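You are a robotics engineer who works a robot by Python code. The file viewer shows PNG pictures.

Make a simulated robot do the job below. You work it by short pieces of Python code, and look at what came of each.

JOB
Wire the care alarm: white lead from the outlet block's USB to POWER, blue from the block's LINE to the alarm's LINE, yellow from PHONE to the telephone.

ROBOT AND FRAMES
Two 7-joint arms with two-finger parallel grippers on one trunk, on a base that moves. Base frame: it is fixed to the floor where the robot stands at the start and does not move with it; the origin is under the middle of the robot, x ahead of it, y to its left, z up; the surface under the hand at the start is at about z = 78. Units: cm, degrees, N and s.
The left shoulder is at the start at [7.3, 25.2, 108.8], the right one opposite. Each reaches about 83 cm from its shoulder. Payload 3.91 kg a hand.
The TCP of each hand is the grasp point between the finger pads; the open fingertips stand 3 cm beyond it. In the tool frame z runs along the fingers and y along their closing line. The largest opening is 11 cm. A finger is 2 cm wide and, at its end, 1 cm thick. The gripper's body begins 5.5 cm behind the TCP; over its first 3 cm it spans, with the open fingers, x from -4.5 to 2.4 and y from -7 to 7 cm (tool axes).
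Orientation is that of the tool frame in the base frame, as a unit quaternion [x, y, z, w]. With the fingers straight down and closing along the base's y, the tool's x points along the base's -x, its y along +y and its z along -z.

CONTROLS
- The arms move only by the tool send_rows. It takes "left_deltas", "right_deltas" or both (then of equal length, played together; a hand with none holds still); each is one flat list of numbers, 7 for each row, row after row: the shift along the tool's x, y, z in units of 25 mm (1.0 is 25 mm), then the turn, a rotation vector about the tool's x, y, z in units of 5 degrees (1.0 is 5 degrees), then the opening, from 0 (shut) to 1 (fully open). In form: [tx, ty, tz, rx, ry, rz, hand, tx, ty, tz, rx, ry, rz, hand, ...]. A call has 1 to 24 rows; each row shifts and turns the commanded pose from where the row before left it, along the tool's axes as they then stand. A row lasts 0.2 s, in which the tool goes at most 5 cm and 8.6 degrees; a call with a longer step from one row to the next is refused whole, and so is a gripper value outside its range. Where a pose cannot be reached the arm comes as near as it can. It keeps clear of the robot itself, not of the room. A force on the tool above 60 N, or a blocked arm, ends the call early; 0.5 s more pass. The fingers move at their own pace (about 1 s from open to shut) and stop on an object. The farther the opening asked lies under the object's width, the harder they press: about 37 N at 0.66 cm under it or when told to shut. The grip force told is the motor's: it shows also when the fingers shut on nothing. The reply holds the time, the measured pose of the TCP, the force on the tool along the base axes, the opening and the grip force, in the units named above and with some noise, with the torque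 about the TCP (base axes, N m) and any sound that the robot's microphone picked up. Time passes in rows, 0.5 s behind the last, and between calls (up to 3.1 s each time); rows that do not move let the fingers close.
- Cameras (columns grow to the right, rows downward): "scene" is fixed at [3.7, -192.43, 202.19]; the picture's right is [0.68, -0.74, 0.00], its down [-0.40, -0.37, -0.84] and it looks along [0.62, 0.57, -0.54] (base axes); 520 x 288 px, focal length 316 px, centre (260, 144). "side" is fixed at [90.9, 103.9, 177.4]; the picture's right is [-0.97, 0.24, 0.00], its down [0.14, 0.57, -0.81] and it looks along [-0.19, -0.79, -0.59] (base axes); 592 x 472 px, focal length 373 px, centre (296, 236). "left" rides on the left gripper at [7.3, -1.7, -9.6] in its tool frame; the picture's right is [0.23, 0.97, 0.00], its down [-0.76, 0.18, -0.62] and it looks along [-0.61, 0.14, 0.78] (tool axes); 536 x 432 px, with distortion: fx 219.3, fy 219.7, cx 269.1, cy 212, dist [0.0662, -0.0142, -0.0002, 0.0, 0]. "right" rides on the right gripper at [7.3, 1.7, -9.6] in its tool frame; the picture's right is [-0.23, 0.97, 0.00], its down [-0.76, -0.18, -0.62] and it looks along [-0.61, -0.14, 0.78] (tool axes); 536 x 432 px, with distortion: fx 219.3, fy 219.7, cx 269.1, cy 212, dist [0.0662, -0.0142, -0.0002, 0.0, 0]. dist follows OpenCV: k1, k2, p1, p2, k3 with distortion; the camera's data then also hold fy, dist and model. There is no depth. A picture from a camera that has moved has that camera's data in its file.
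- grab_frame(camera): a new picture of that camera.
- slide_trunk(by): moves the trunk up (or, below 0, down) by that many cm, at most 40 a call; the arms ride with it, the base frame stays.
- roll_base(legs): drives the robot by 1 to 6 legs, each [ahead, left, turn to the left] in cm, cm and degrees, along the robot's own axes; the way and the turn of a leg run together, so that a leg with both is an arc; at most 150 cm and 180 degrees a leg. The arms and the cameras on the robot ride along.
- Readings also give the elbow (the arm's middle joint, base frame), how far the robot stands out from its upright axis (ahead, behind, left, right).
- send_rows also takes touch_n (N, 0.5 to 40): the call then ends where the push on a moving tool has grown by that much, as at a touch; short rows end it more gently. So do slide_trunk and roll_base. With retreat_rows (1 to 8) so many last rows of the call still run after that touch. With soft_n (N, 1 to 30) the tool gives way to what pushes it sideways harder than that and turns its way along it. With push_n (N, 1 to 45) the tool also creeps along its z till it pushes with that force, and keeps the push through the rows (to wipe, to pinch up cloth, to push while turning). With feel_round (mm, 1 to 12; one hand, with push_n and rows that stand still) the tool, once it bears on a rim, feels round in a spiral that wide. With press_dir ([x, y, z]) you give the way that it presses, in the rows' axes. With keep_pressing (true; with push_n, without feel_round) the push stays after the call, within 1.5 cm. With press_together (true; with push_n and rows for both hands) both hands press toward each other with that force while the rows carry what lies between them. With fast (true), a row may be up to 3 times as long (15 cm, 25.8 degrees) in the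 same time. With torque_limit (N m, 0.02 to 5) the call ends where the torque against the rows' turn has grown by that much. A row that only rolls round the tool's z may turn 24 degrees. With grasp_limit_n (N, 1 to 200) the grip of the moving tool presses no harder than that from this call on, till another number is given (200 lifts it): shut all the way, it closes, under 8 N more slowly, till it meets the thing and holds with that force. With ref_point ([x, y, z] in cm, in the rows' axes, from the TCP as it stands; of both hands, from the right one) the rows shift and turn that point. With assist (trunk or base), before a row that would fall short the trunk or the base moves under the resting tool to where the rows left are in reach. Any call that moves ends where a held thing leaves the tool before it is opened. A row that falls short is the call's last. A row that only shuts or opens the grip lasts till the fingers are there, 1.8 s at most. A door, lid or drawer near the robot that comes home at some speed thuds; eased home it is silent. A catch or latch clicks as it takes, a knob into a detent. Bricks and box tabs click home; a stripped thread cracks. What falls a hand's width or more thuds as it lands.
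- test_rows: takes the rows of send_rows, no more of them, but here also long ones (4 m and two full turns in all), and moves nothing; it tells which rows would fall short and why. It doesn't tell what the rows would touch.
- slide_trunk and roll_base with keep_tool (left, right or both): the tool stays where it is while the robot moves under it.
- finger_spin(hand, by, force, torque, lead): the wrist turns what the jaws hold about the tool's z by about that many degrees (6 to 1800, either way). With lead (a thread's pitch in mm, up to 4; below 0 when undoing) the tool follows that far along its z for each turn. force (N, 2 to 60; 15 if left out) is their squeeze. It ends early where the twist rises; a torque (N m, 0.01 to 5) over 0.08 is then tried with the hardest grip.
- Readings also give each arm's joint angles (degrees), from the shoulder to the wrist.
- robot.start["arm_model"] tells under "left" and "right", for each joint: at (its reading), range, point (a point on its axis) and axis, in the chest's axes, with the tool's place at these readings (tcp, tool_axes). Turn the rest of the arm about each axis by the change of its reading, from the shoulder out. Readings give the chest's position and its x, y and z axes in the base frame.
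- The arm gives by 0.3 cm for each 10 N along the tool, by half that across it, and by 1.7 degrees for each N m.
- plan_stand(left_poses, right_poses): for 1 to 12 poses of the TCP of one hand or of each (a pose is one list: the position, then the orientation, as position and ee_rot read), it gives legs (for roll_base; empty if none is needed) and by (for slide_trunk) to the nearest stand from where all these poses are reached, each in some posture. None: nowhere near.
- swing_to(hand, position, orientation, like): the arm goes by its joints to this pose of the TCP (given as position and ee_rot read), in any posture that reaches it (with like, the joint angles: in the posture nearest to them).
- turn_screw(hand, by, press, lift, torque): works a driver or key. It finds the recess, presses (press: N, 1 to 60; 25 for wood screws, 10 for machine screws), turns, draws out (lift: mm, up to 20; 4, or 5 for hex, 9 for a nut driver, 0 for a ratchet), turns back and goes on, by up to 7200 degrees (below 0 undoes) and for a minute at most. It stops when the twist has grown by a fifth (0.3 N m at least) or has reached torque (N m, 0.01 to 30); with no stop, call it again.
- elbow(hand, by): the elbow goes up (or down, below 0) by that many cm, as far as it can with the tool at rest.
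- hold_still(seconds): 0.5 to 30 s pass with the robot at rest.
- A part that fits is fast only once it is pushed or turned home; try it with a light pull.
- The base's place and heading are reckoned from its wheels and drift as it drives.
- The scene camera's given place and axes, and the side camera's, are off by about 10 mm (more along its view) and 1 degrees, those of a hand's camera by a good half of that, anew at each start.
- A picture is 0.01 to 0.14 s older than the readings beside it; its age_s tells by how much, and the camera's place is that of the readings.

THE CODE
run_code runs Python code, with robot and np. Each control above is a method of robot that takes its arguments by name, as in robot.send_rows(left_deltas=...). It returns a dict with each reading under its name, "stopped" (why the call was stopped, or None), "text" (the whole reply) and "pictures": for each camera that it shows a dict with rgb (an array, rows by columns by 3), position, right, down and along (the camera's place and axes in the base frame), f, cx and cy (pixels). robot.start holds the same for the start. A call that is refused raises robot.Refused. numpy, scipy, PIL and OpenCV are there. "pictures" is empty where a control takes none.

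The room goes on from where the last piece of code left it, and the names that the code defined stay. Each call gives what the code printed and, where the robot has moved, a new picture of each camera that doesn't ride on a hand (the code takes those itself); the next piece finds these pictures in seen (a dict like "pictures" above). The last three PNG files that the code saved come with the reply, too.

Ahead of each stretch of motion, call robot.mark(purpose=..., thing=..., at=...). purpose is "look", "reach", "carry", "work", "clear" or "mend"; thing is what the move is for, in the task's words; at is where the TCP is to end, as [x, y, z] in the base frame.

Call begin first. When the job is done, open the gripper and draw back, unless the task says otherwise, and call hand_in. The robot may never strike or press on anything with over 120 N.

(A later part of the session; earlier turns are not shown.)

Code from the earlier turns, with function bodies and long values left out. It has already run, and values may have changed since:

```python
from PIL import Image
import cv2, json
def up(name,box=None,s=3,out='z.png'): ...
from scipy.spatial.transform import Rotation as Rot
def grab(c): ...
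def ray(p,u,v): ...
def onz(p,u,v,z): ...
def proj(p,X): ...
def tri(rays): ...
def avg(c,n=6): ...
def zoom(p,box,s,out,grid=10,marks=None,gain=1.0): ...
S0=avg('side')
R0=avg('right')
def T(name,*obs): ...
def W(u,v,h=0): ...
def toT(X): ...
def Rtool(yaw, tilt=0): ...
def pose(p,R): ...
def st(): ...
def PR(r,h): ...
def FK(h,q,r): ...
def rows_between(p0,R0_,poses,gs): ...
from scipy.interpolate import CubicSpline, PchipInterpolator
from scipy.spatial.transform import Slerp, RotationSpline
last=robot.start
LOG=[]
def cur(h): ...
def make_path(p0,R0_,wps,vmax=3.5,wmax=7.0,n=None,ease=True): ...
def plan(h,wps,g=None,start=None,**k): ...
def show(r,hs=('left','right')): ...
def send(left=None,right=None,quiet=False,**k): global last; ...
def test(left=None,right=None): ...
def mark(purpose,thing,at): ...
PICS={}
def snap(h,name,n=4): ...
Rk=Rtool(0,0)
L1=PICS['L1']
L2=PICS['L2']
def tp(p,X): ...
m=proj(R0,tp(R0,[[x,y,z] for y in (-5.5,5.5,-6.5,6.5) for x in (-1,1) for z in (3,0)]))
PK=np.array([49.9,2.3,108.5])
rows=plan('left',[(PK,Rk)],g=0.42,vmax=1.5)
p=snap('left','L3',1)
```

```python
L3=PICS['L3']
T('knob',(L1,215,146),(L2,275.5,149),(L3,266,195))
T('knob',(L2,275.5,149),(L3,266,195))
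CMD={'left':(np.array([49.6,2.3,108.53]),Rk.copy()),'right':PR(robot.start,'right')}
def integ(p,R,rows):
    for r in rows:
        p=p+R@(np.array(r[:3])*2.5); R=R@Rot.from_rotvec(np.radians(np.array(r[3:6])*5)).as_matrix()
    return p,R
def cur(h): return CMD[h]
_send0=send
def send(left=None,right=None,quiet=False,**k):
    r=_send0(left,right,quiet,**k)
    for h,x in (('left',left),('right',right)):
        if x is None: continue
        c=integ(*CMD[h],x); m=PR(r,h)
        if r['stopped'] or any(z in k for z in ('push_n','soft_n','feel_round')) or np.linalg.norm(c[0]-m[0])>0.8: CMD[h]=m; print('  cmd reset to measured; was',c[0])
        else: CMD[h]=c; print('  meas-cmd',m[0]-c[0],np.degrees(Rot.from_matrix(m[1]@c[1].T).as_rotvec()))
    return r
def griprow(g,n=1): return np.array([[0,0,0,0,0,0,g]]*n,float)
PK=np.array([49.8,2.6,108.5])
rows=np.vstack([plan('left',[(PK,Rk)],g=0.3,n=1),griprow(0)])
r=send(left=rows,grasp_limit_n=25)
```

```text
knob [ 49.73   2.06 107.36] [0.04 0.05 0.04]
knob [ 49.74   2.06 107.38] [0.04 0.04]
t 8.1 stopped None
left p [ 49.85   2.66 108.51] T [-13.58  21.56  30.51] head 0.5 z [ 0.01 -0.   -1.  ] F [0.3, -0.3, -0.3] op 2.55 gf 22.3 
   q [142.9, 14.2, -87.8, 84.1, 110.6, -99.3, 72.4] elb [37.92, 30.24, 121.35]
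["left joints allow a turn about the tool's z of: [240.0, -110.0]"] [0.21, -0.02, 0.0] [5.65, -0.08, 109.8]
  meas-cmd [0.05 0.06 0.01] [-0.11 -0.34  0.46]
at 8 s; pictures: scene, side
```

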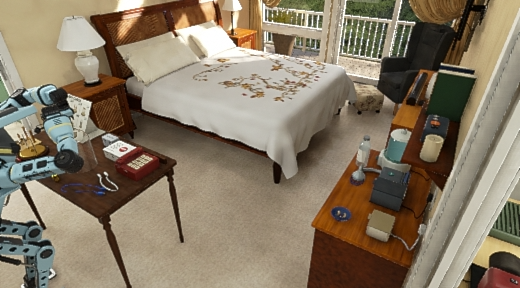

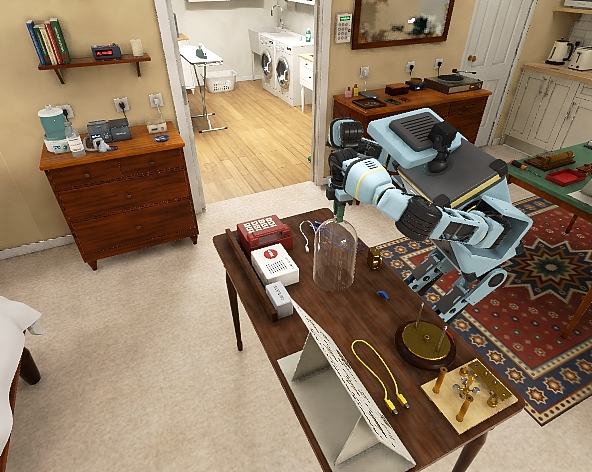

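```python
for n,uv in dict(blueL=(326,22),blueR=(356,12),yloop=(372,141),yl2=(385,128),base=(418,60),base2=(437,86),poster=(347,164),poster2=(329,221),y1=(481,138),y2=(469,155)).items():
    X=onz(L1,*uv,78.3); print(n,X,toT(X))
DOME0=np.array([49.8,2.6,108.5])
PARK=np.array([49.3,22.3,108.5]); print(toT(PARK))
mark('carry','glass dome, set aside to free the sockets',PARK)
rows=plan('left',[(DOME0+[0,0.3,1.5],Rk),(DOME0+[0,3,1.8],Rk)],g=0,vmax=1.0)
if test(left=rows):
    r=send(left=rows); print(r['left_ft_torque'])
    p=snap('left','L4',1)
```

```text
blueL [36.47 14.86 78.3 ] [-24.47  36.02   0.3 ]
blueR [34.26 19.29 78.3 ] [-25.82  40.79   0.3 ]
yloop [53.35 33.44 78.3 ] [-4.43 51.16  0.3 ]
yl2 [50.08 34.71 78.3 ] [-7.41 53.01  0.3 ]
base [37.81 33.69 78.3 ] [-19.66  54.28   0.3 ]
base2 [40.74 40.07 78.3 ] [-15.59  60.01   0.3 ]
poster [59.96 30.43 78.3 ] [ 1.51 46.97  0.3 ]
poster2 [78.74 33.54 78.3 ] [20.54 46.54  0.3 ]
y1 [47.72 56.75 78.3 ] [-5.63 75.1   0.3 ]
y2 [51.72 57.38 78.3 ] [-1.58 74.98  0.3 ]
[-10.48  40.96  30.5 ]
TEST 6 every row is in reach
t 10.2 stopped stopped in row 6 (left hand): the held thing left the tool; the commanded pose is now the measured one
left p [ 49.84   5.62 110.12] T [-13.04  24.47  32.12] head 0.3 z [ 0.  0. -1.] F [0.7, 0.0, 0.1] op 0.0 gf 0.1 
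   q [143.8, 18.3, -86.3, 85.6, 111.3, -102.2, 70.7] elb [37.1, 33.15, 121.69]
["left joints allow a turn about the tool's z of: [240.0, -110.0]", 'stopped in row 6 (left hand): the held thing left the tool; the commanded pose is now the measured one'] [0.21, -0.02, 0.0] [5.64, -0.07, 109.8]
  cmd reset to measured; was [ 49.8   5.6 110.3]
[-0.05, -0.01, 0.0]
at 10 s; pictures: scene, side, L4.png
```

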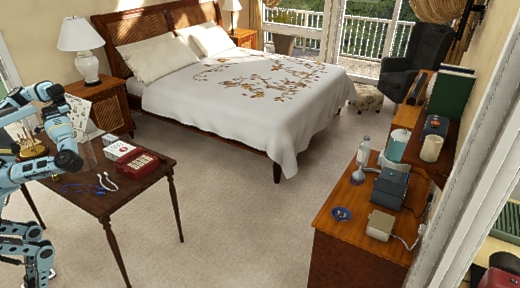

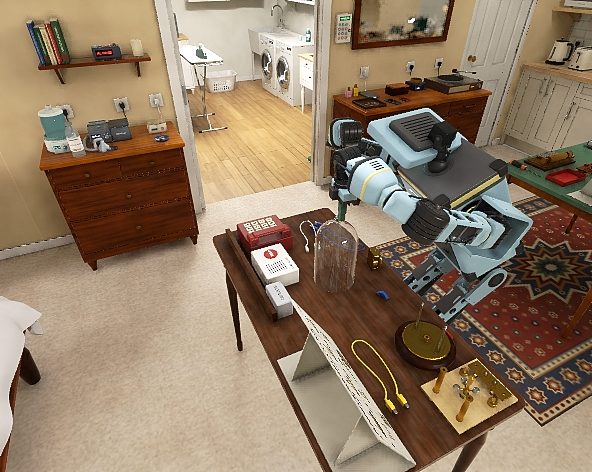

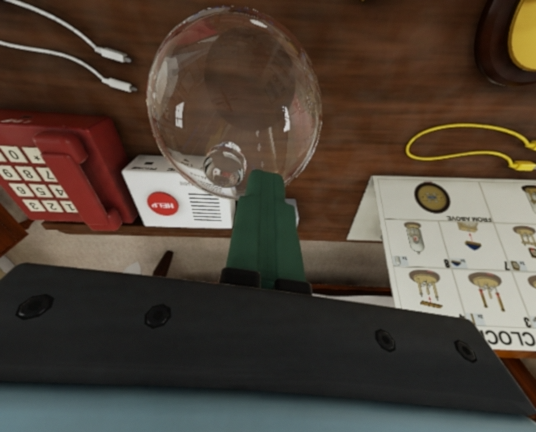

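```python
L4=PICS['L4']; print(LOG[-1]['text'])
zoom(L4,(180,120,320,240),9,'z1.png',gain=1.2,marks=proj(L4,[[49.74,2.06,107.38]]))
S1=seen['side']
a=cv2.resize(S0['rgb'][195:300,300:370],None,fx=9,fy=9,interpolation=cv2.INTER_CUBIC);b=cv2.resize(S1['rgb'][195:300,300:370],None,fx=9,fy=9,interpolation=cv2.INTER_CUBIC)
Image.fromarray(np.hstack([a,b])).save('z2.png')
c=LOG[-2]['pictures'] 
print(c.keys())
a=cv2.resize(LOG[-3]['pictures']['side']['rgb'][190:240,315:365],None,fx=14,fy=14,interpolation=cv2.INTER_CUBIC) if 'side' in LOG[-3]['pictures'] else None
if a is not None:
    b=cv2.resize(c['side']['rgb'][190:240,315:365],None,fx=14,fy=14,interpolation=cv2.INTER_CUBIC)
    Image.fromarray(np.hstack([a,b])).save('z3.png')
```

```text
time: 10.2
left_position: [49.84, 5.62, 110.12]
left_ee_rot: [-0.003, 1.0, 0.001, 0.001]
left_contact_force: [0.7, 0.0, 0.1]
left_ft_torque: [-0.05, -0.01, 0.0]
left_opening: 0.0
left_gripper_force: 0.1
left_joint angles: [143.8, 18.3, -86.3, 85.6, 111.3, -102.2, 70.7]
left_elbow: [37.1, 33.15, 121.69]
right_position: [38.8, -18.96, 109.02]
right_ee_rot: [0.001, 1.0, 0.0, 0.0]
right_contact_force: [-0.5, -0.5, 0.4]
right_ft_torque: [0.0, -0.01, -0.02]
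right_opening: 10.99
right_gripper_force: 0.0
right_joint angles: [128.9, 42.6, -62.2, 119.5, -66.4, 115.2, -96.3]
right_elbow: [33.4, -45.74, 113.69]
left joints allow a turn about the tool's z of: [240.0, -110.0]
trunk travel left (down, up): [-35.2, 16.3]
robot x, y, heading: [0.21, -0.02, 0.0]
stands out: [54.6, 30.6, 39.3, 53.3]
chest position: [5.64, -0.07, 109.8]
chest axes: [[0.8604, 0.0, -0.5097], [0.0, 1.0, 0.0], [0.5097, 0.0, 0.8604]]
stopped in row 6 (left hand): the held thing left the tool; the commanded pose is now the measured one
dict_keys([])
at 10 s; pictures: z1.png, z2.png
```

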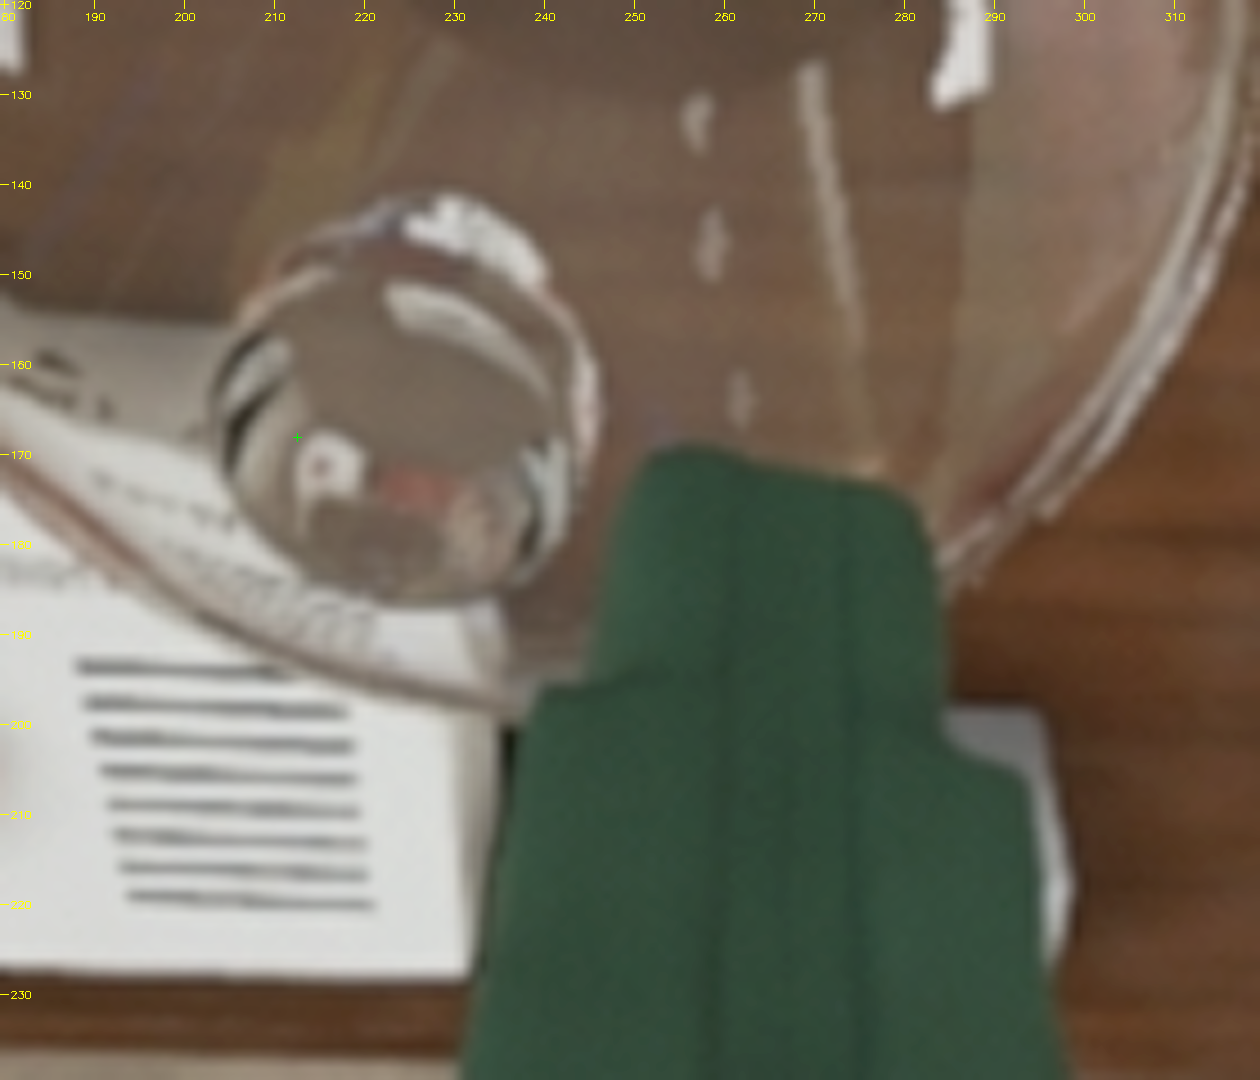

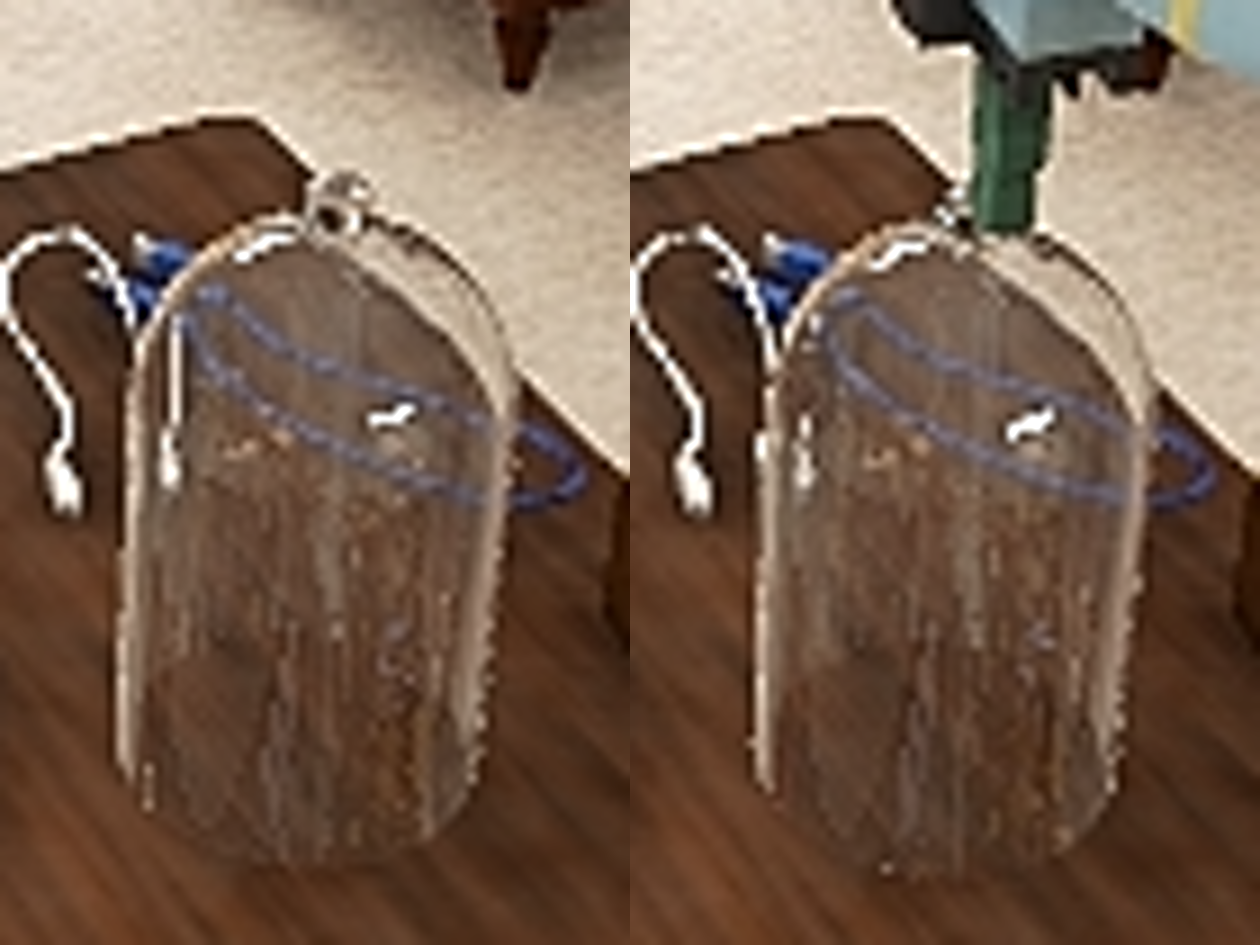

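```python
def panel(items,out,s=10,gain=1.6):
    ims=[]
    for p,(cx,cy),(w,h) in items:
        zoom(p,(cx-w//2,cy-h//2,cx+w//2,cy+h//2),s,'tmp.png',grid=10,gain=gain); ims.append(np.array(Image.open('tmp.png')))
    k=2 if len(ims)<=4 else 3
    while len(ims)%k: ims.append(np.zeros_like(ims[0]))
    Image.fromarray(np.vstack([np.hstack(ims[i:i+k]) for i in range(0,len(ims),k)])).save(out)
panel([(L1,(150,170),(64,60)),(L1,(365,212),(64,60)),(R0,(175,205),(64,60)),(R0,(385,165),(64,60))],'z1.png')
panel([(L2,(195,180),(64,60)),(L2,(328,205),(64,60)),(L3,(208,183),(64,60)),(L3,(318,203),(64,60))],'z2.png')
def blob(p,c,r=16):
    g=p['rgb'].astype(float).mean(2); x0,y0=int(c[0])-r-6,int(c[1])-r
    x0=max(x0,0); a=g[y0:y0+2*r,x0:x0+2*r+12]; bg=np.median(np.r_[a[0],a[-1]])
    m=(a<bg*0.72).astype(np.uint8); m=cv2.morphologyEx(m,cv2.MORPH_CLOSE,np.ones((3,3)))
    cs=cv2.findContours(m,cv2.RETR_EXTERNAL,cv2.CHAIN_APPROX_NONE)[0]; h=cv2.convexHull(max(cs,key=len)); M=cv2.moments(h)
    return x0+M['m10']/M['m00'],y0+M['m01']/M['m00'],M['m00']
for c in [(34.5,306.5),(157.5,315.5),(385,340),(465,350.5)]: print(np.array(blob(L2,c)))
zoom(R0,(60,220,536,340),3,'z3.png',gain=2.2)
```

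```text
[ 34.44 306.41 637.  ]
[157.26 315.79 470.5 ]
[384.61 340.29 289.  ]
[464.38 351.48 224.  ]
at 10 s; pictures: tmp.png, z2.png, z3.png
```

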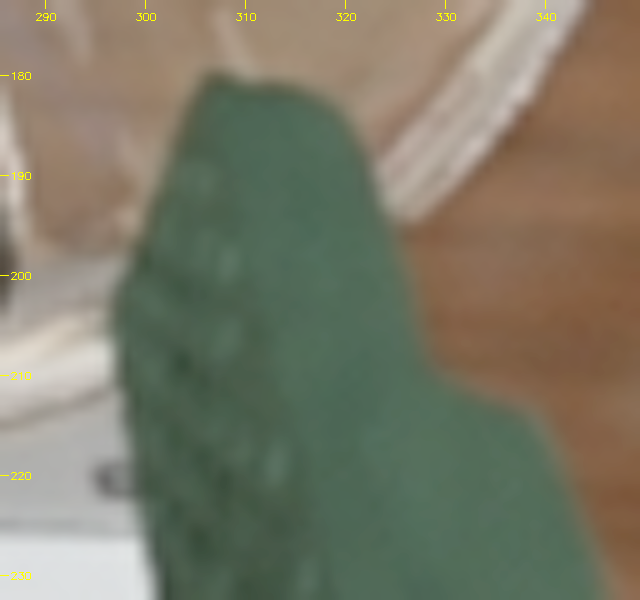

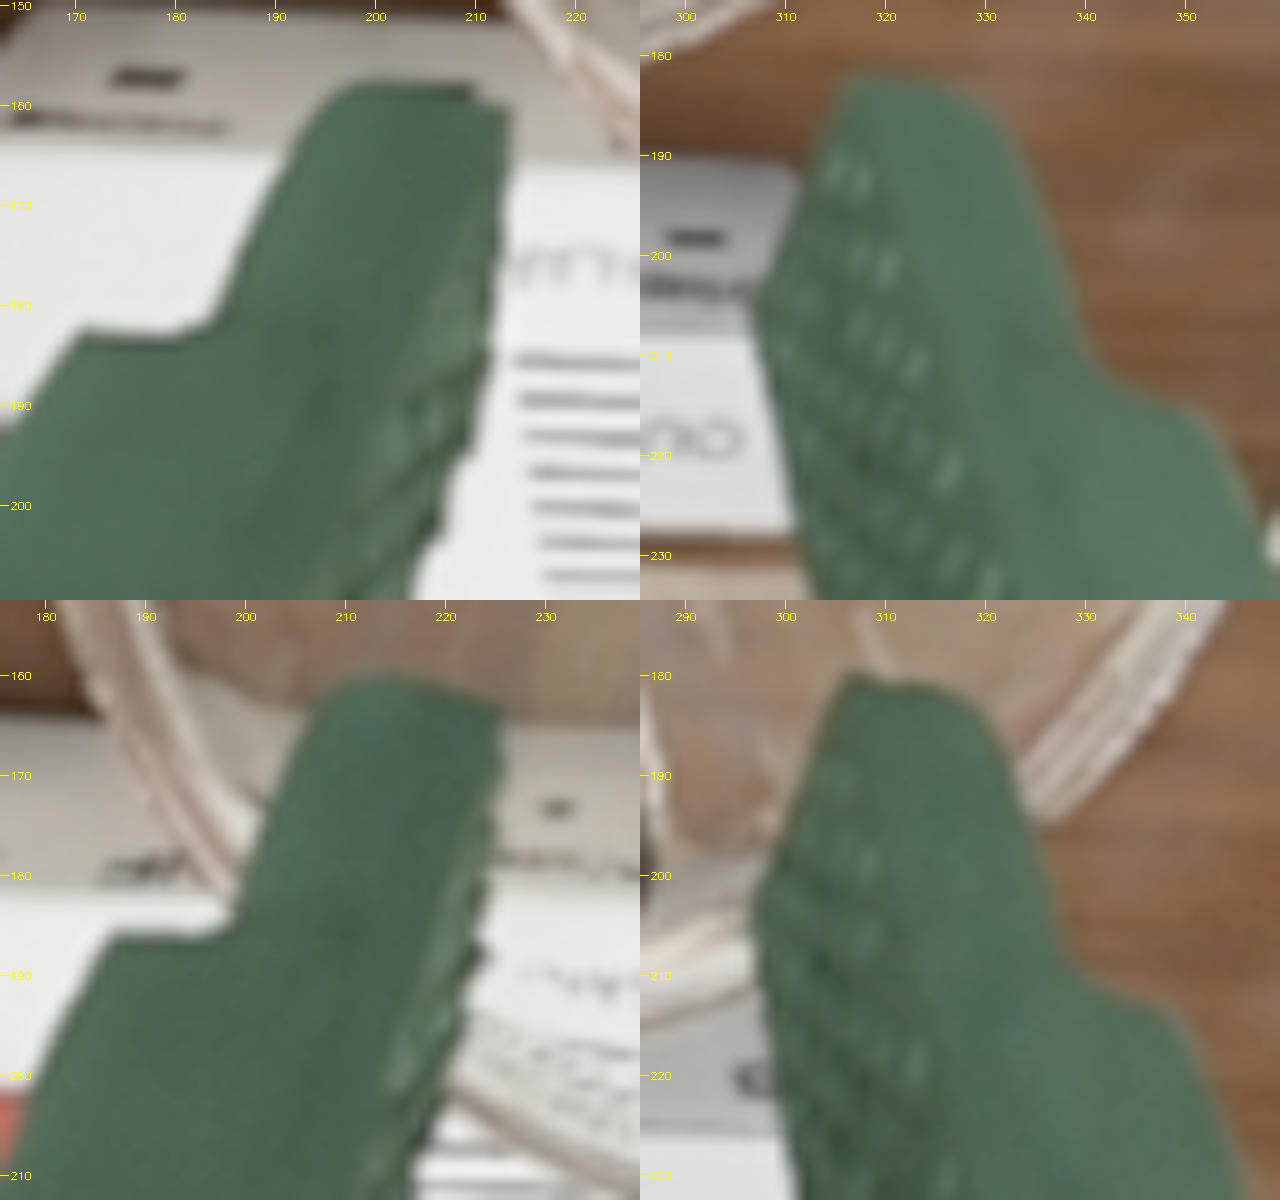

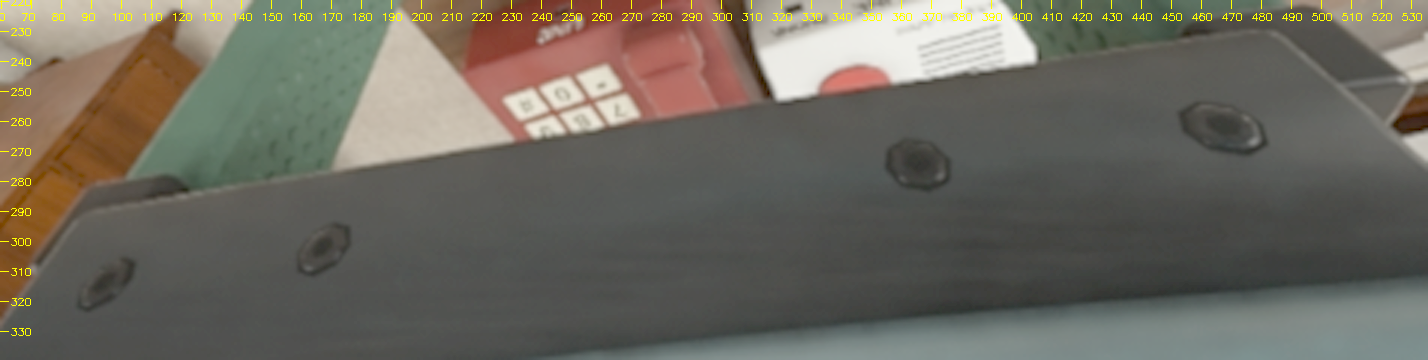

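```python
import os
def panel(items,out,s=10,gain=1.6):
    ims=[]
    for p,(cx,cy),(w,h) in items:
        zoom(p,(cx-w//2,cy-h//2,cx+w//2,cy+h//2),s,'/tmp/tmp.png',grid=10,gain=gain); ims.append(np.array(Image.open('/tmp/tmp.png')))
    k=2 if len(ims)<=4 else 3
    while len(ims)%k: ims.append(np.zeros_like(ims[0]))
    Image.fromarray(np.vstack([np.hstack(ims[i:i+k]) for i in range(0,len(ims),k)])).save(out)
panel([(L1,(145,170),(64,60)),(L1,(365,212),(64,60)),(R0,(172,205),(64,60)),(R0,(388,165),(64,60))],'z1.png')
zoom(L1,(0,225,536,400),3,'z2.png',gain=2.2)
```

```text
at 10 s; pictures: tmp.png, z1.png, z2.png
```

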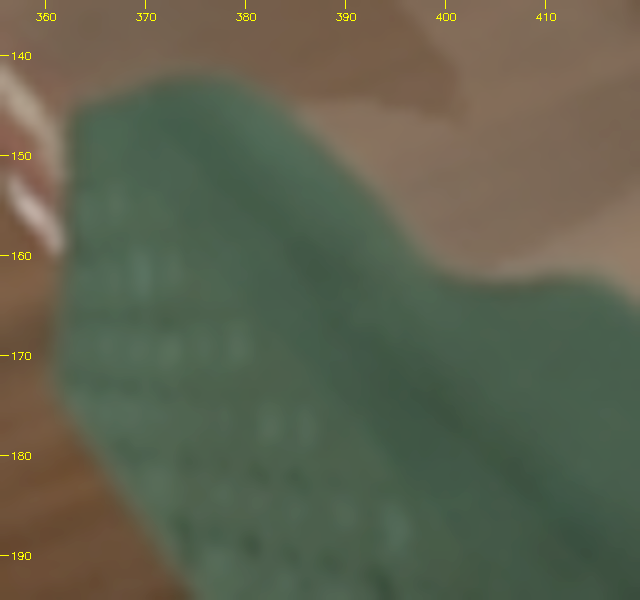

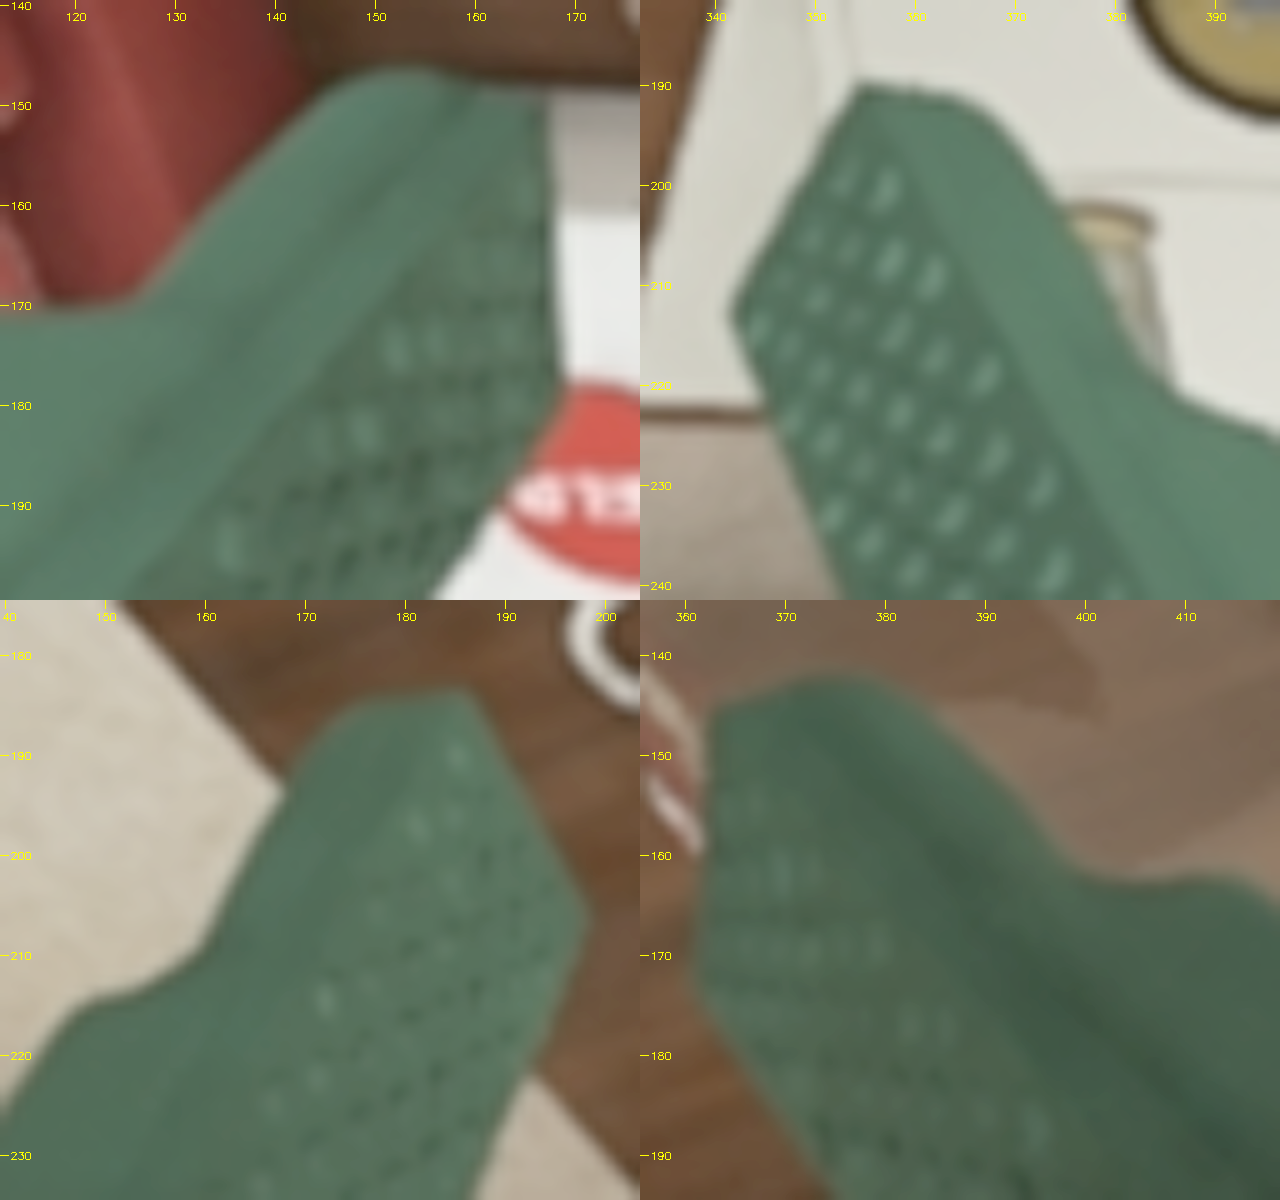

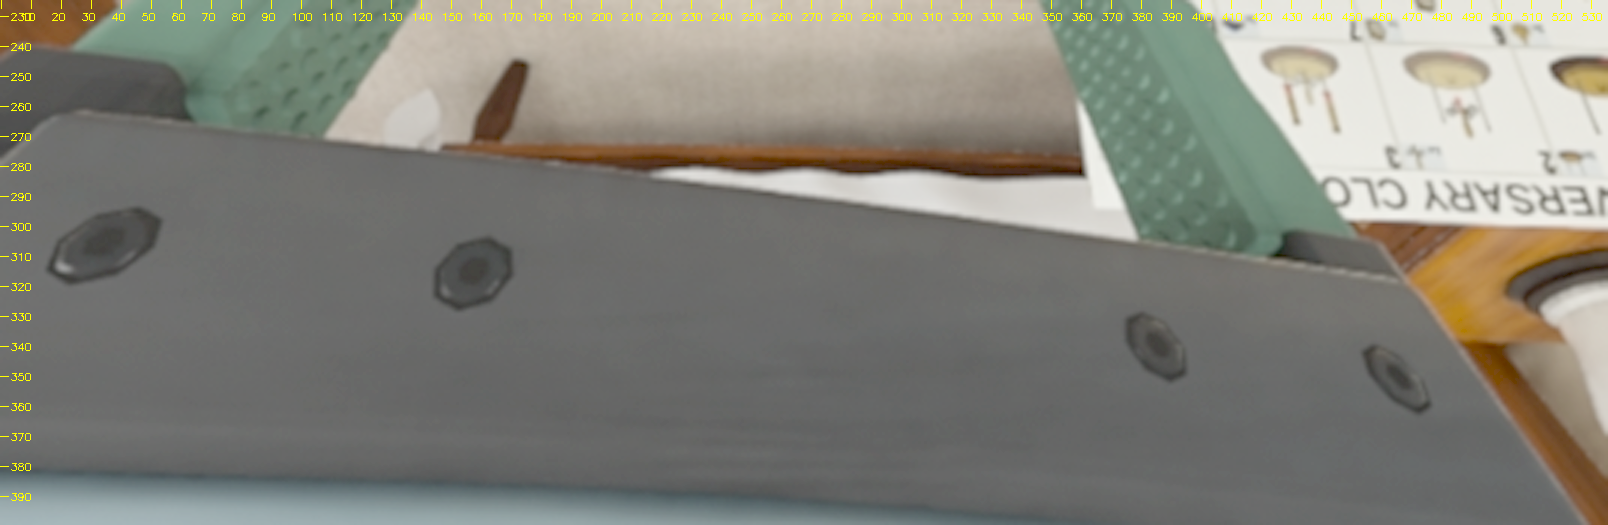

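```python
from scipy.optimize import least_squares
KC=dict(f=219.3,fy=219.7,cx=269.1,cy=212.0,dist=L1['dist'])
def nominal(p):
    t,R=p['tool']; return R.T@(np.array(p['position'])-t), R.T@np.array([p['right'],p['down'],p['along']]).T
def orth(M): u,s,vt=np.linalg.svd(M); return u@vt
NOM={'left':(np.array([7.3,-1.7,-9.6]),orth(np.mean([nominal(p)[1] for p in (L1,L2,L3,L4)],0))),'right':(np.array([7.3,1.7,-9.6]),orth(nominal(R0)[1]))}
print([nominal(p)[0] for p in (L1,L2,L3,L4,R0)]); print(NOM)
Mir=np.diag([1,-1,1.]); 
def camtool(h,x):
    t,R=NOM[h]; return t+R@x[:3], R@Rot.from_rotvec(np.radians(x[3:6])).as_matrix()
def ascam(t,R): return dict(KC,position=t,right=R[:,0],down=R[:,1],along=R[:,2])
FO=[('left',11.02,-1,1,167,149.5),('left',11.02,-1,-1,169,179),('left',11.02,1,1,354.3,189.5),('left',11.02,1,-1,341.3,212.8),
('left',6.03,-1,1,213.5,160),('left',6.03,1,1,316.3,181.7),('left',6.03,1,-1,306,204.5),('left',4.67,-1,1,225.7,163),('left',4.67,1,1,306,179.5),('left',4.67,1,-1,296.3,202),
('right',10.99,-1,1,186.3,183),('right',10.99,-1,-1,198.5,206),('right',10.99,1,1,362.3,145.3),('right',10.99,1,-1,360.7,173)]
SO={'left':[(34.4,306.4),(157.3,315.8),(384.6,340.3),(464.6,351),(22,261.5),(466,317.5)],'right':[(94.7,314),(167.3,302.3),(365.3,274.2),(467.2,262),(87,290),(484,229.5)]}
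def grip_res(x):
    C={'left':ascam(*camtool('left',x[:6])),'right':ascam(*camtool('right',x[6:12]))}
    hw,zt,dy,x0,sx,sz,y1,y2,pz,py,sz2=x[12:23]
    res=[]
    for h,op,sy,sxx,u,v in FO: res+=list((proj(C[h],[x0+sxx*hw,sy*(op/2+dy),zt])[0]-[u,v])/0.6)
    S=np.array([[sx,-y2,sz2],[sx,-y1,sz],[sx,y1,sz],[sx,y2,sz2],[sx,-py,pz],[sx,py,pz]])
    for h in C: res+=list(((proj(C[h],S)-SO[h])/np.array([.5,.5,.5,.5,1.5,1.5])[:,None]).ravel())
    for k in (0,6): res+=list(x[k:k+6]/[.45,.45,.8,.5,.5,.5])
    res+=[(hw-.95)/.1,(zt-3)/.08,dy/.1,x0/.03,(sx-2.4)/.3,(pz+5.5)/.4]
    return np.array(res)
x0=np.r_[np.zeros(12),1,3,0,0,2.4,-6.3,2.7,5,-5.5,6,-6.3]
sol=least_squares(grip_res,x0); XG=sol.x
print(XG[:6],XG[6:12],XG[12:]); print(sol.fun)
print('sd',np.sqrt(np.diag(np.linalg.inv(sol.jac.T@sol.jac))))
CAL={'left':camtool('left',XG[:6]),'right':camtool('right',XG[6:12])}
print(CAL['left'][0],CAL['right'][0])
R0['hand']='right'
def toolpose(p):
    # tool pose implied by the picture's own camera data
    t,R=NOM[p['hand']]; Rc=orth(np.array([p['right'],p['down'],p['along']]).T); Rt=Rc@R.T
    return np.array(p['position'])-Rt@t,Rt
def cal(p):
    pt,Rt=p['tool']; t,R=CAL[p['hand']]; q=ascam(pt+Rt@t,Rt@R); q['rgb']=p['rgb']; q['tool']=p['tool']; return q
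T('knob',(cal(L1),215,146),(cal(L2),275.5,149),(cal(L3),266,195))
for n,a,b in [('blkLINE',(252.7,190.5),(277.2,197.3)),('blkUSB',(273.7,191),(300.7,198))]: T(n,(cal(L1),*a),(cal(L2),*b))
T('wAtip',(cal(L1),150,72.3),(cal(L2),166,61.5),(cal(R0),307,159))
T('wBtip',(cal(L1),153.5,94.5),(cal(L2),169,88),(cal(R0),308.5,175))
```

```text
[array([ 7.18, -1.67, -9.59]), array([ 7.35, -1.62, -9.67]), array([ 7.03, -1.72, -9.58]), array([ 7.19, -1.59, -9.7 ]), array([ 7.11,  1.73, -9.68])]
{'left': (array([ 7.3, -1.7, -9.6]), array([[ 0.23, -0.76, -0.61],
       [ 0.97,  0.18,  0.14],
       [ 0.  , -0.62,  0.78]])), 'right': (array([ 7.3,  1.7, -9.6]), array([[-0.23, -0.76, -0.61],
       [ 0.97, -0.18, -0.14],
       [ 0.  , -0.62,  0.78]]))}
[ 0.27 -0.39  0.9  -0.41  0.26  0.09] [-0.35  0.31  0.21  0.48  0.58  0.2 ] [ 0.93  2.99  0.09  0.    2.28 -6.45  2.52  4.59 -5.58  5.43 -6.45]
[ 0.4   0.49  0.17 -0.52 -0.27 -0.26 -0.21 -1.67  0.62 -0.01  0.05 -0.1   0.27  1.09  0.37 -0.67 -0.38 -0.06  0.14  2.15  0.11  0.45 -0.2  -0.85  0.33 -0.11
  1.04  0.05 -0.26  0.12  0.32  0.   -0.06 -0.22 -0.63 -0.27 -0.59 -0.02  1.84  0.7  -0.1   0.11 -0.19  0.19  0.29  0.11  0.08  0.1   0.35 -0.25 -1.88 -0.85
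  0.59 -0.86  1.13 -0.82  0.51  0.17 -0.77  0.68  0.26  0.96  1.17  0.39 -0.24 -0.09  0.87  0.04 -0.42 -0.21]
sd [0.04 0.09 0.11 0.33 0.14 0.1  0.04 0.1  0.11 0.33 0.15 0.1  0.01 0.08 0.03 0.03 0.08 0.1  0.03 0.06 0.11 0.07 0.1 ]
[ 7.11 -1.38 -8.65] [ 7.02  1.28 -9.63]
knob [ 50.15   2.47 105.97] [0.07 0.1  0.09]
blkLINE [71.95  9.15 79.93] [0.1 0.1]
blkUSB [70.97 14.62 79.8 ] [0.13 0.13]
wAtip [ 51.25 -14.37  78.84] [0.22 0.2  0.03]
wBtip [ 55.14 -14.41  78.18] [0.2  0.16 0.05]
at 10 s; pictures: none, as the robot has not moved
```

```python
p=grab('right'); print(p['position'],R0['position'],np.array(p['along'])*100,np.array(R0['along'])*100)
print(robot.start['pictures'].keys())
K=onz(cal(L4),223,168.3,105.97); print(K)
print(toolpose(L4)[0],L4['tool'][0])
print(np.array(L4['along'])*100, np.array(L3['along'])*100, np.array(L2['along'])*100)
```

```text
[ 31.69 -17.22 118.7 ] [ 31.69 -17.22 118.7 ] [ 60.64 -14.48 -78.19] [ 60.64 -14.48 -78.19]
dict_keys(['scene', 'right', 'left', 'side'])
[ 49.99   2.96 105.97]
[ 49.95   5.72 110.22] [ 49.84   5.62 110.12]
[ 60.8   14.6  -78.03] [ 61.2   13.95 -77.85] [ 60.64  14.29 -78.22]
at 10 s; pictures: none, as the robot has not moved
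```

```python
NOM['left']=(np.array([7.11,-1.73,-9.68]),Mir@NOM['right'][1]@np.diag([-1,1,1.])); NOM['right']=(np.array([7.11,1.73,-9.68]),NOM['right'][1])
for p in (L1,L2,L3,L4): print(p['tool'][0],toolpose(p)[0]); p['tool']=toolpose(p)
def snap(h,name,n=1):
    p=avg(h,n); p['hand']=h; p['tool']=toolpose(p); p['base']=last['robot x, y, heading']; p['op']=last[h+'_opening']; PICS[name]=p; Image.fromarray(p['rgb']).save('/tmp/'+name+'.png'); return p
K0=T('knob',(cal(L1),215,146),(cal(L2),275.5,149),(cal(L3),266,195))
K=onz(cal(L4),223,168.3,K0[2]); print(K)
PK=np.array([K[0],K[1],107.55])
mark('mend','glass dome that stands in front of POWER',PK)
c=CMD['left'][0]
rows=plan('left',[(c+[0,-0.3,1.1],Rk),(PK+[0,0,3.3],Rk)],g=lambda n:[0]+[0.42]*(n-1),vmax=1.2)
r=send(left=rows,quiet=True)
rows=plan('left',[(PK,Rk)],g=0.42,vmax=0.8)
r=send(left=rows,touch_n=2.5)
p=snap('left','L5'); zoom(p,(200,140,340,260),8,'z1.png',grid=10,gain=1.2,marks=proj(cal(p),tp(p,[[0,0,1.5]])))
```

```text
[ 46.85   7.15 119.95] [ 46.8    7.19 119.87]
[ 50.77   1.65 113.51] [ 50.55   1.75 113.51]
[ 49.67   2.32 108.52] [ 49.74   2.33 108.41]
[ 49.84   5.62 110.12] [ 49.77   5.73 110.14]
knob [ 49.93   2.49 106.23] [0.01 0.03 0.03]
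[ 49.79   3.08 106.23]
  meas-cmd [0.11 0.25 0.2 ] [ 0.11 -0.11 -0.11]
t 13.5 stopped None
left p [ 49.83   3.2  107.62] T [-13.5   22.09  29.62] head -0.1 z [ 0.  0. -1.] F [0.2, -0.9, -0.2] op 4.59 gf 0.0 
   q [141.0, 15.1, -86.6, 85.4, 109.0, -100.0, 72.4] elb [38.1, 30.91, 120.55]
["left joints allow a turn about the tool's z of: [240.0, -110.0]"] [0.21, -0.02, 0.0] [5.64, -0.07, 109.8]
  meas-cmd [0.04 0.12 0.07] [ 0.11 -0.23 -0.11]
at 13 s; pictures: scene, side, L5.png, z1.png
```

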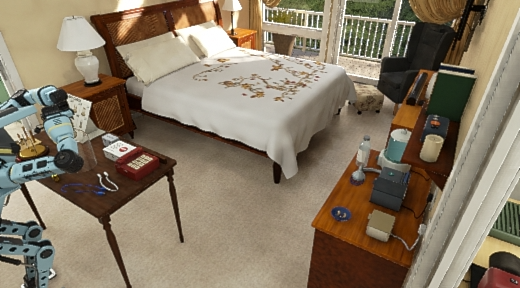

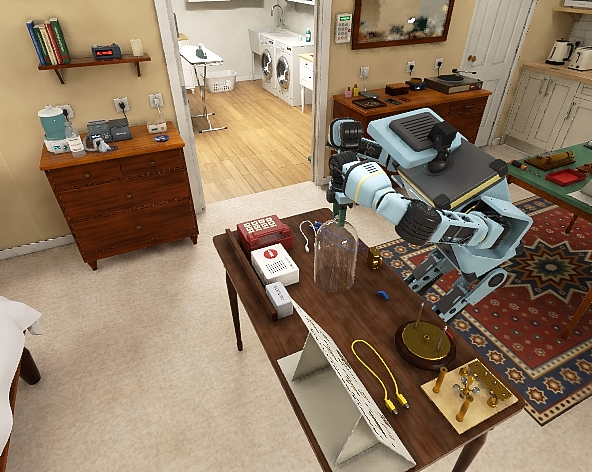

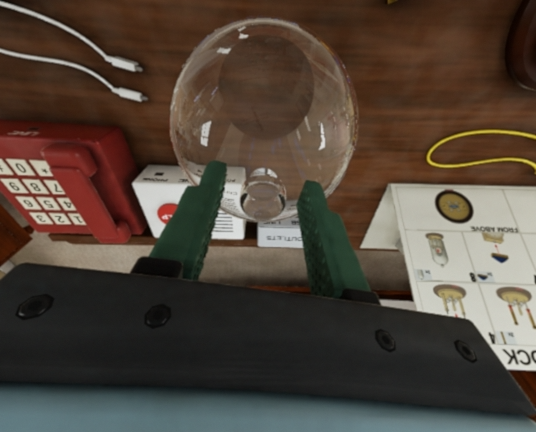

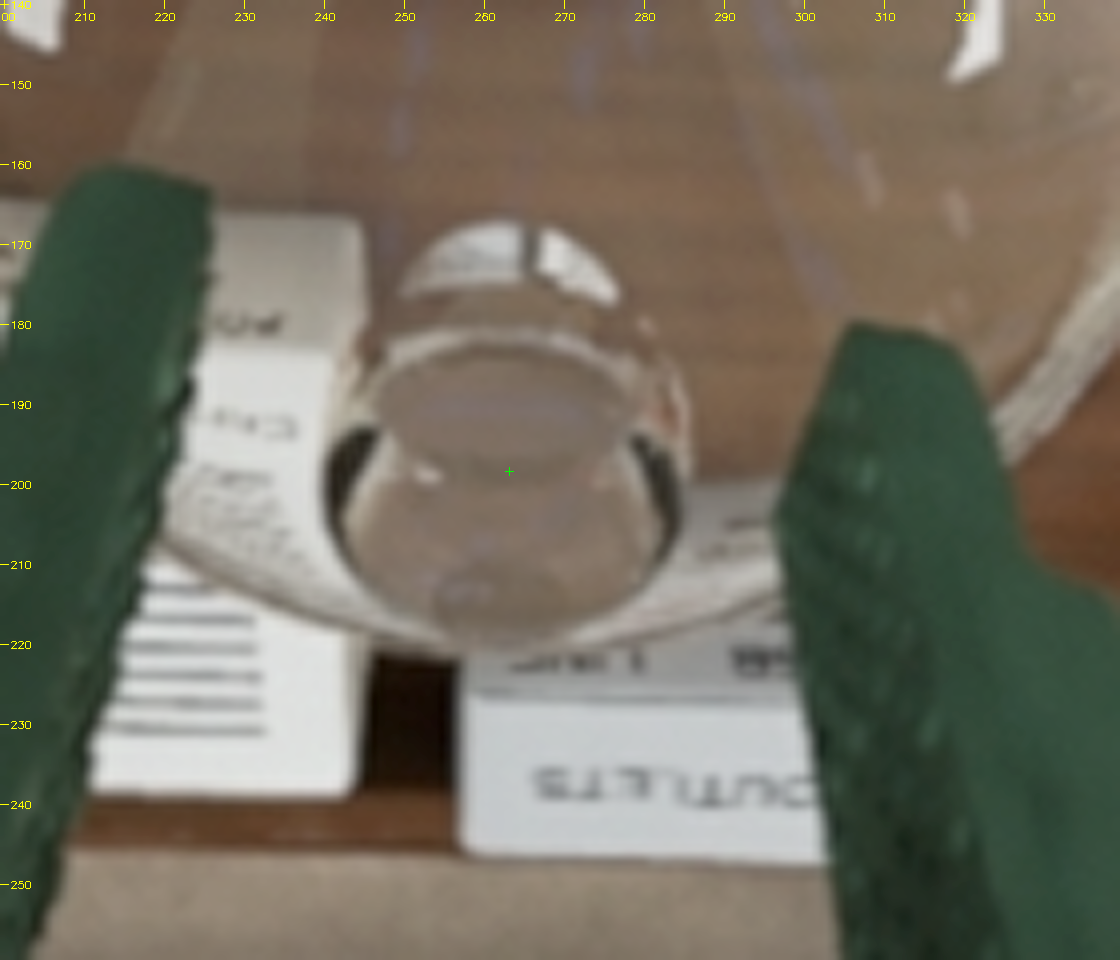

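```python
r=send(left=griprow(0),grasp_limit_n=200,quiet=True); print(r['left_opening'],r['left_gripper_force'],r['left_contact_force'])
DOME1=CMD['left'][0].copy()
mark('carry','glass dome, set aside to free the sockets',[49.3,22.3,107.6])
rows=np.vstack([plan('left',[(DOME1+[0,0,0.8],Rk)],g=0,vmax=0.4),griprow(0,2)])
r=send(left=rows)
p=snap('left','L6'); zoom(p,(200,140,340,260),8,'z1.png',grid=10,gain=1.2,marks=proj(cal(p),tp(p,[[0,0,1.5]])))
```

```text
meas-cmd [0.04 0.09 0.06] [ 0.11 -0.23 -0.11]
2.48 37.3 [-0.2, 0.5, 0.9]
t 15.4 stopped None
left p [ 49.92   3.26 108.57] T [-13.4   22.13  30.57] head -0.1 z [ 0.  0. -1.] F [-0.1, 0.2, -9.6] op 2.48 gf 37.1 
   q [141.9, 14.9, -86.3, 84.7, 109.7, -100.6, 72.1] elb [38.02, 30.86, 121.07]
["left joints allow a turn about the tool's z of: [240.0, -110.0]"] [0.21, -0.02, 0.0] [5.69, -0.08, 109.79]
  meas-cmd [0.13 0.18 0.22] [ 0.11 -0.23 -0.11]
at 15 s; pictures: scene, side, L6.png, z1.png
```

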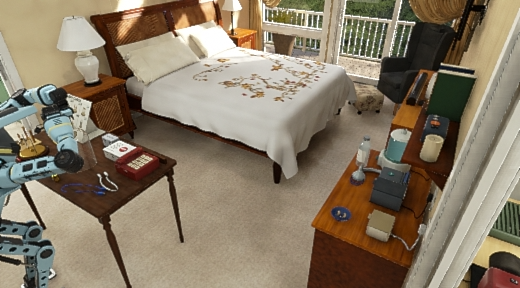

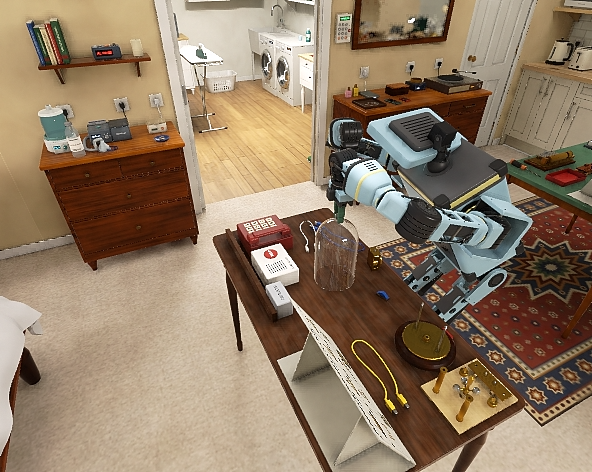

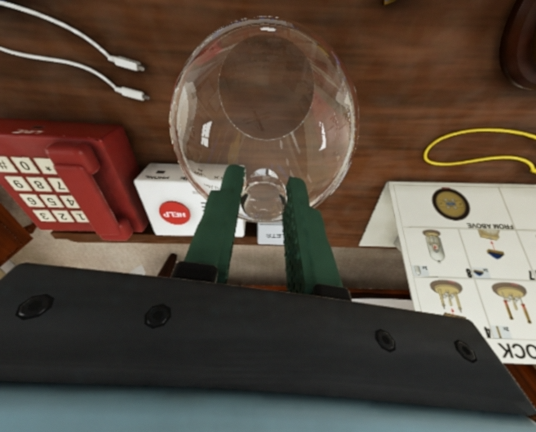

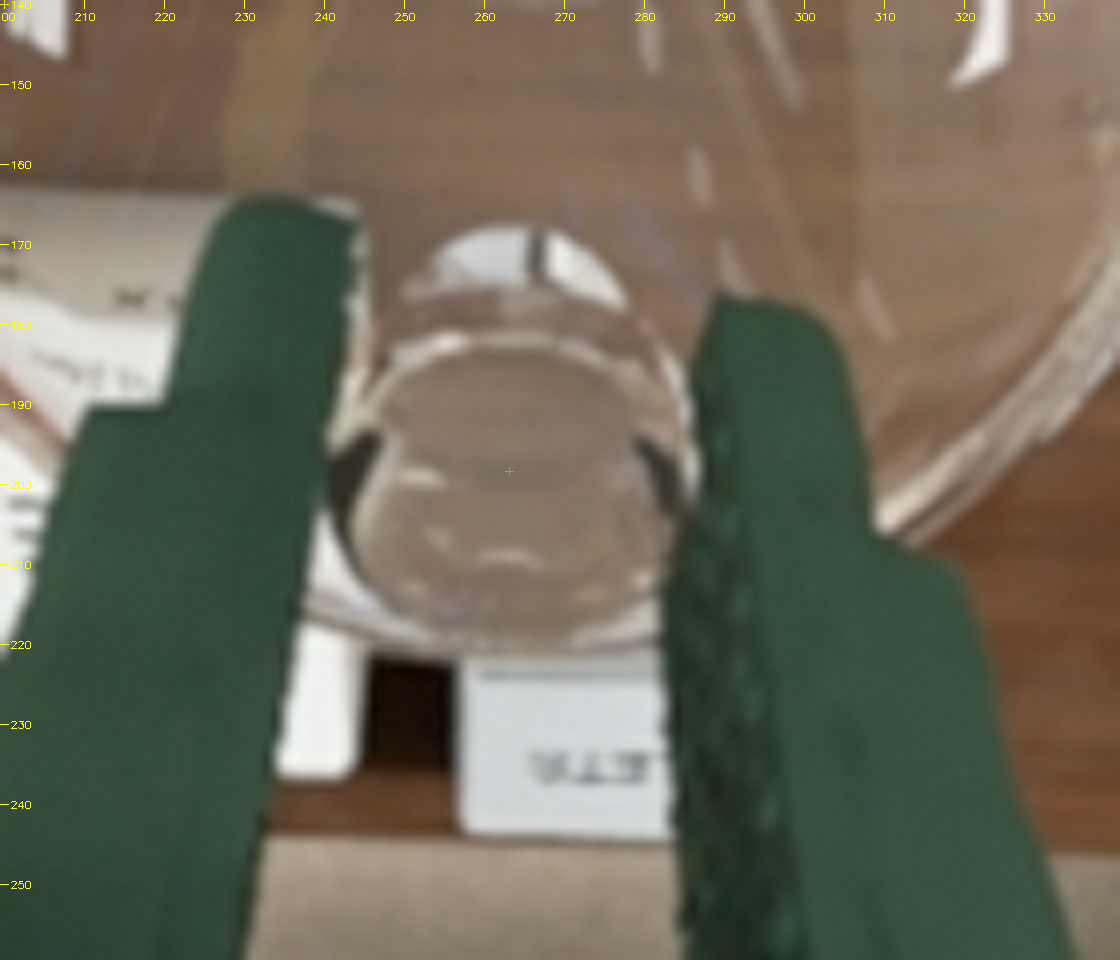

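```python
def smooth_rows(h,wps,n,g):
    # minimum-jerk timing along the waypoints
    p0,R0_=cur(h)
    P=np.array([p0]+[w[0] for w in wps]);Rs=Rot.from_matrix([R0_]+[w[1] for w in wps])
    seg=[max(np.linalg.norm(P[i+1]-P[i])/3.5,np.degrees((Rs[i].inv()*Rs[i+1]).magnitude())/7,1e-3) for i in range(len(P)-1)]
    t=np.r_[0,np.cumsum(seg)]
    fp=PchipInterpolator(t,P) if len(P)>2 else (lambda s:P[0]+np.outer(s/t[-1],P[1]-P[0]))
    x=np.arange(1,n+1)/n; s=np.minimum((3*x*x-2*x**3)*t[-1],t[-1])
    gs=[g]*n if np.isscalar(g) else g(n)
    return rows_between(p0,R0_,list(zip(fp(s),Slerp(t,Rs)(s).as_matrix())),gs)
PARK=np.array([49.3,22.3,DOME1[2]])
rows=smooth_rows('left',[(np.array([49.6,12,DOME1[2]+1.3]),Rk),(PARK+[0,0,0.7],Rk)],14,0)
if test(left=rows):
    r=send(left=rows)
    if not r['stopped']:
        r=send(left=plan('left',[(PARK+[0,0,-0.5],Rk)],g=0,n=6,ease=False),touch_n=7)
        p=snap('left','L7'); Image.fromarray(p['rgb']).resize((1072,864),Image.LANCZOS).save('z1.png')
```

```text
TEST 14 every row is in reach
t 18.4 stopped None
left p [ 49.46  22.41 108.39] T [-10.3   41.04  30.39] head -0.1 z [ 0.  0. -1.] F [0.0, -0.2, -7.9] op 2.48 gf 36.7 
   q [141.5, 43.6, -85.8, 99.5, 108.3, -105.5, 58.8] elb [31.9, 45.83, 118.05]
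["left joints allow a turn about the tool's z of: [230.0, -120.0]"] [0.21, -0.02, 0.0] [5.7, -0.04, 109.76]
  meas-cmd [0.16 0.11 0.14] [ 0.11 -0.11 -0.11]
t 20.2 stopped stopped in row 6 (left hand): the force on the tool changed by as much as was asked; the commanded pose now lies on the row's line, as far along as the tool got
left p [ 49.36  22.34 107.66] T [-10.41  40.99  29.66] head -0.1 z [ 0.  0. -1.] F [-0.5, 0.9, -8.0] op 2.48 gf 37.1 
   q [140.7, 43.9, -85.8, 100.1, 107.7, -105.0, 58.9] elb [31.74, 46.14, 118.1]
["left joints allow a turn about the tool's z of: [230.0, -120.0]", "stopped in row 6 (left hand): the force on the tool changed by as much as was asked; the commanded pose now lies on the row's line, as far along as the tool got"] [0.21, -0.02, 0.0] [5.69, -0.05, 109.76]
  cmd reset to measured; was [ 49.3   22.3  107.05]
at 20 s; pictures: scene, side, L7.png, z1.png
```

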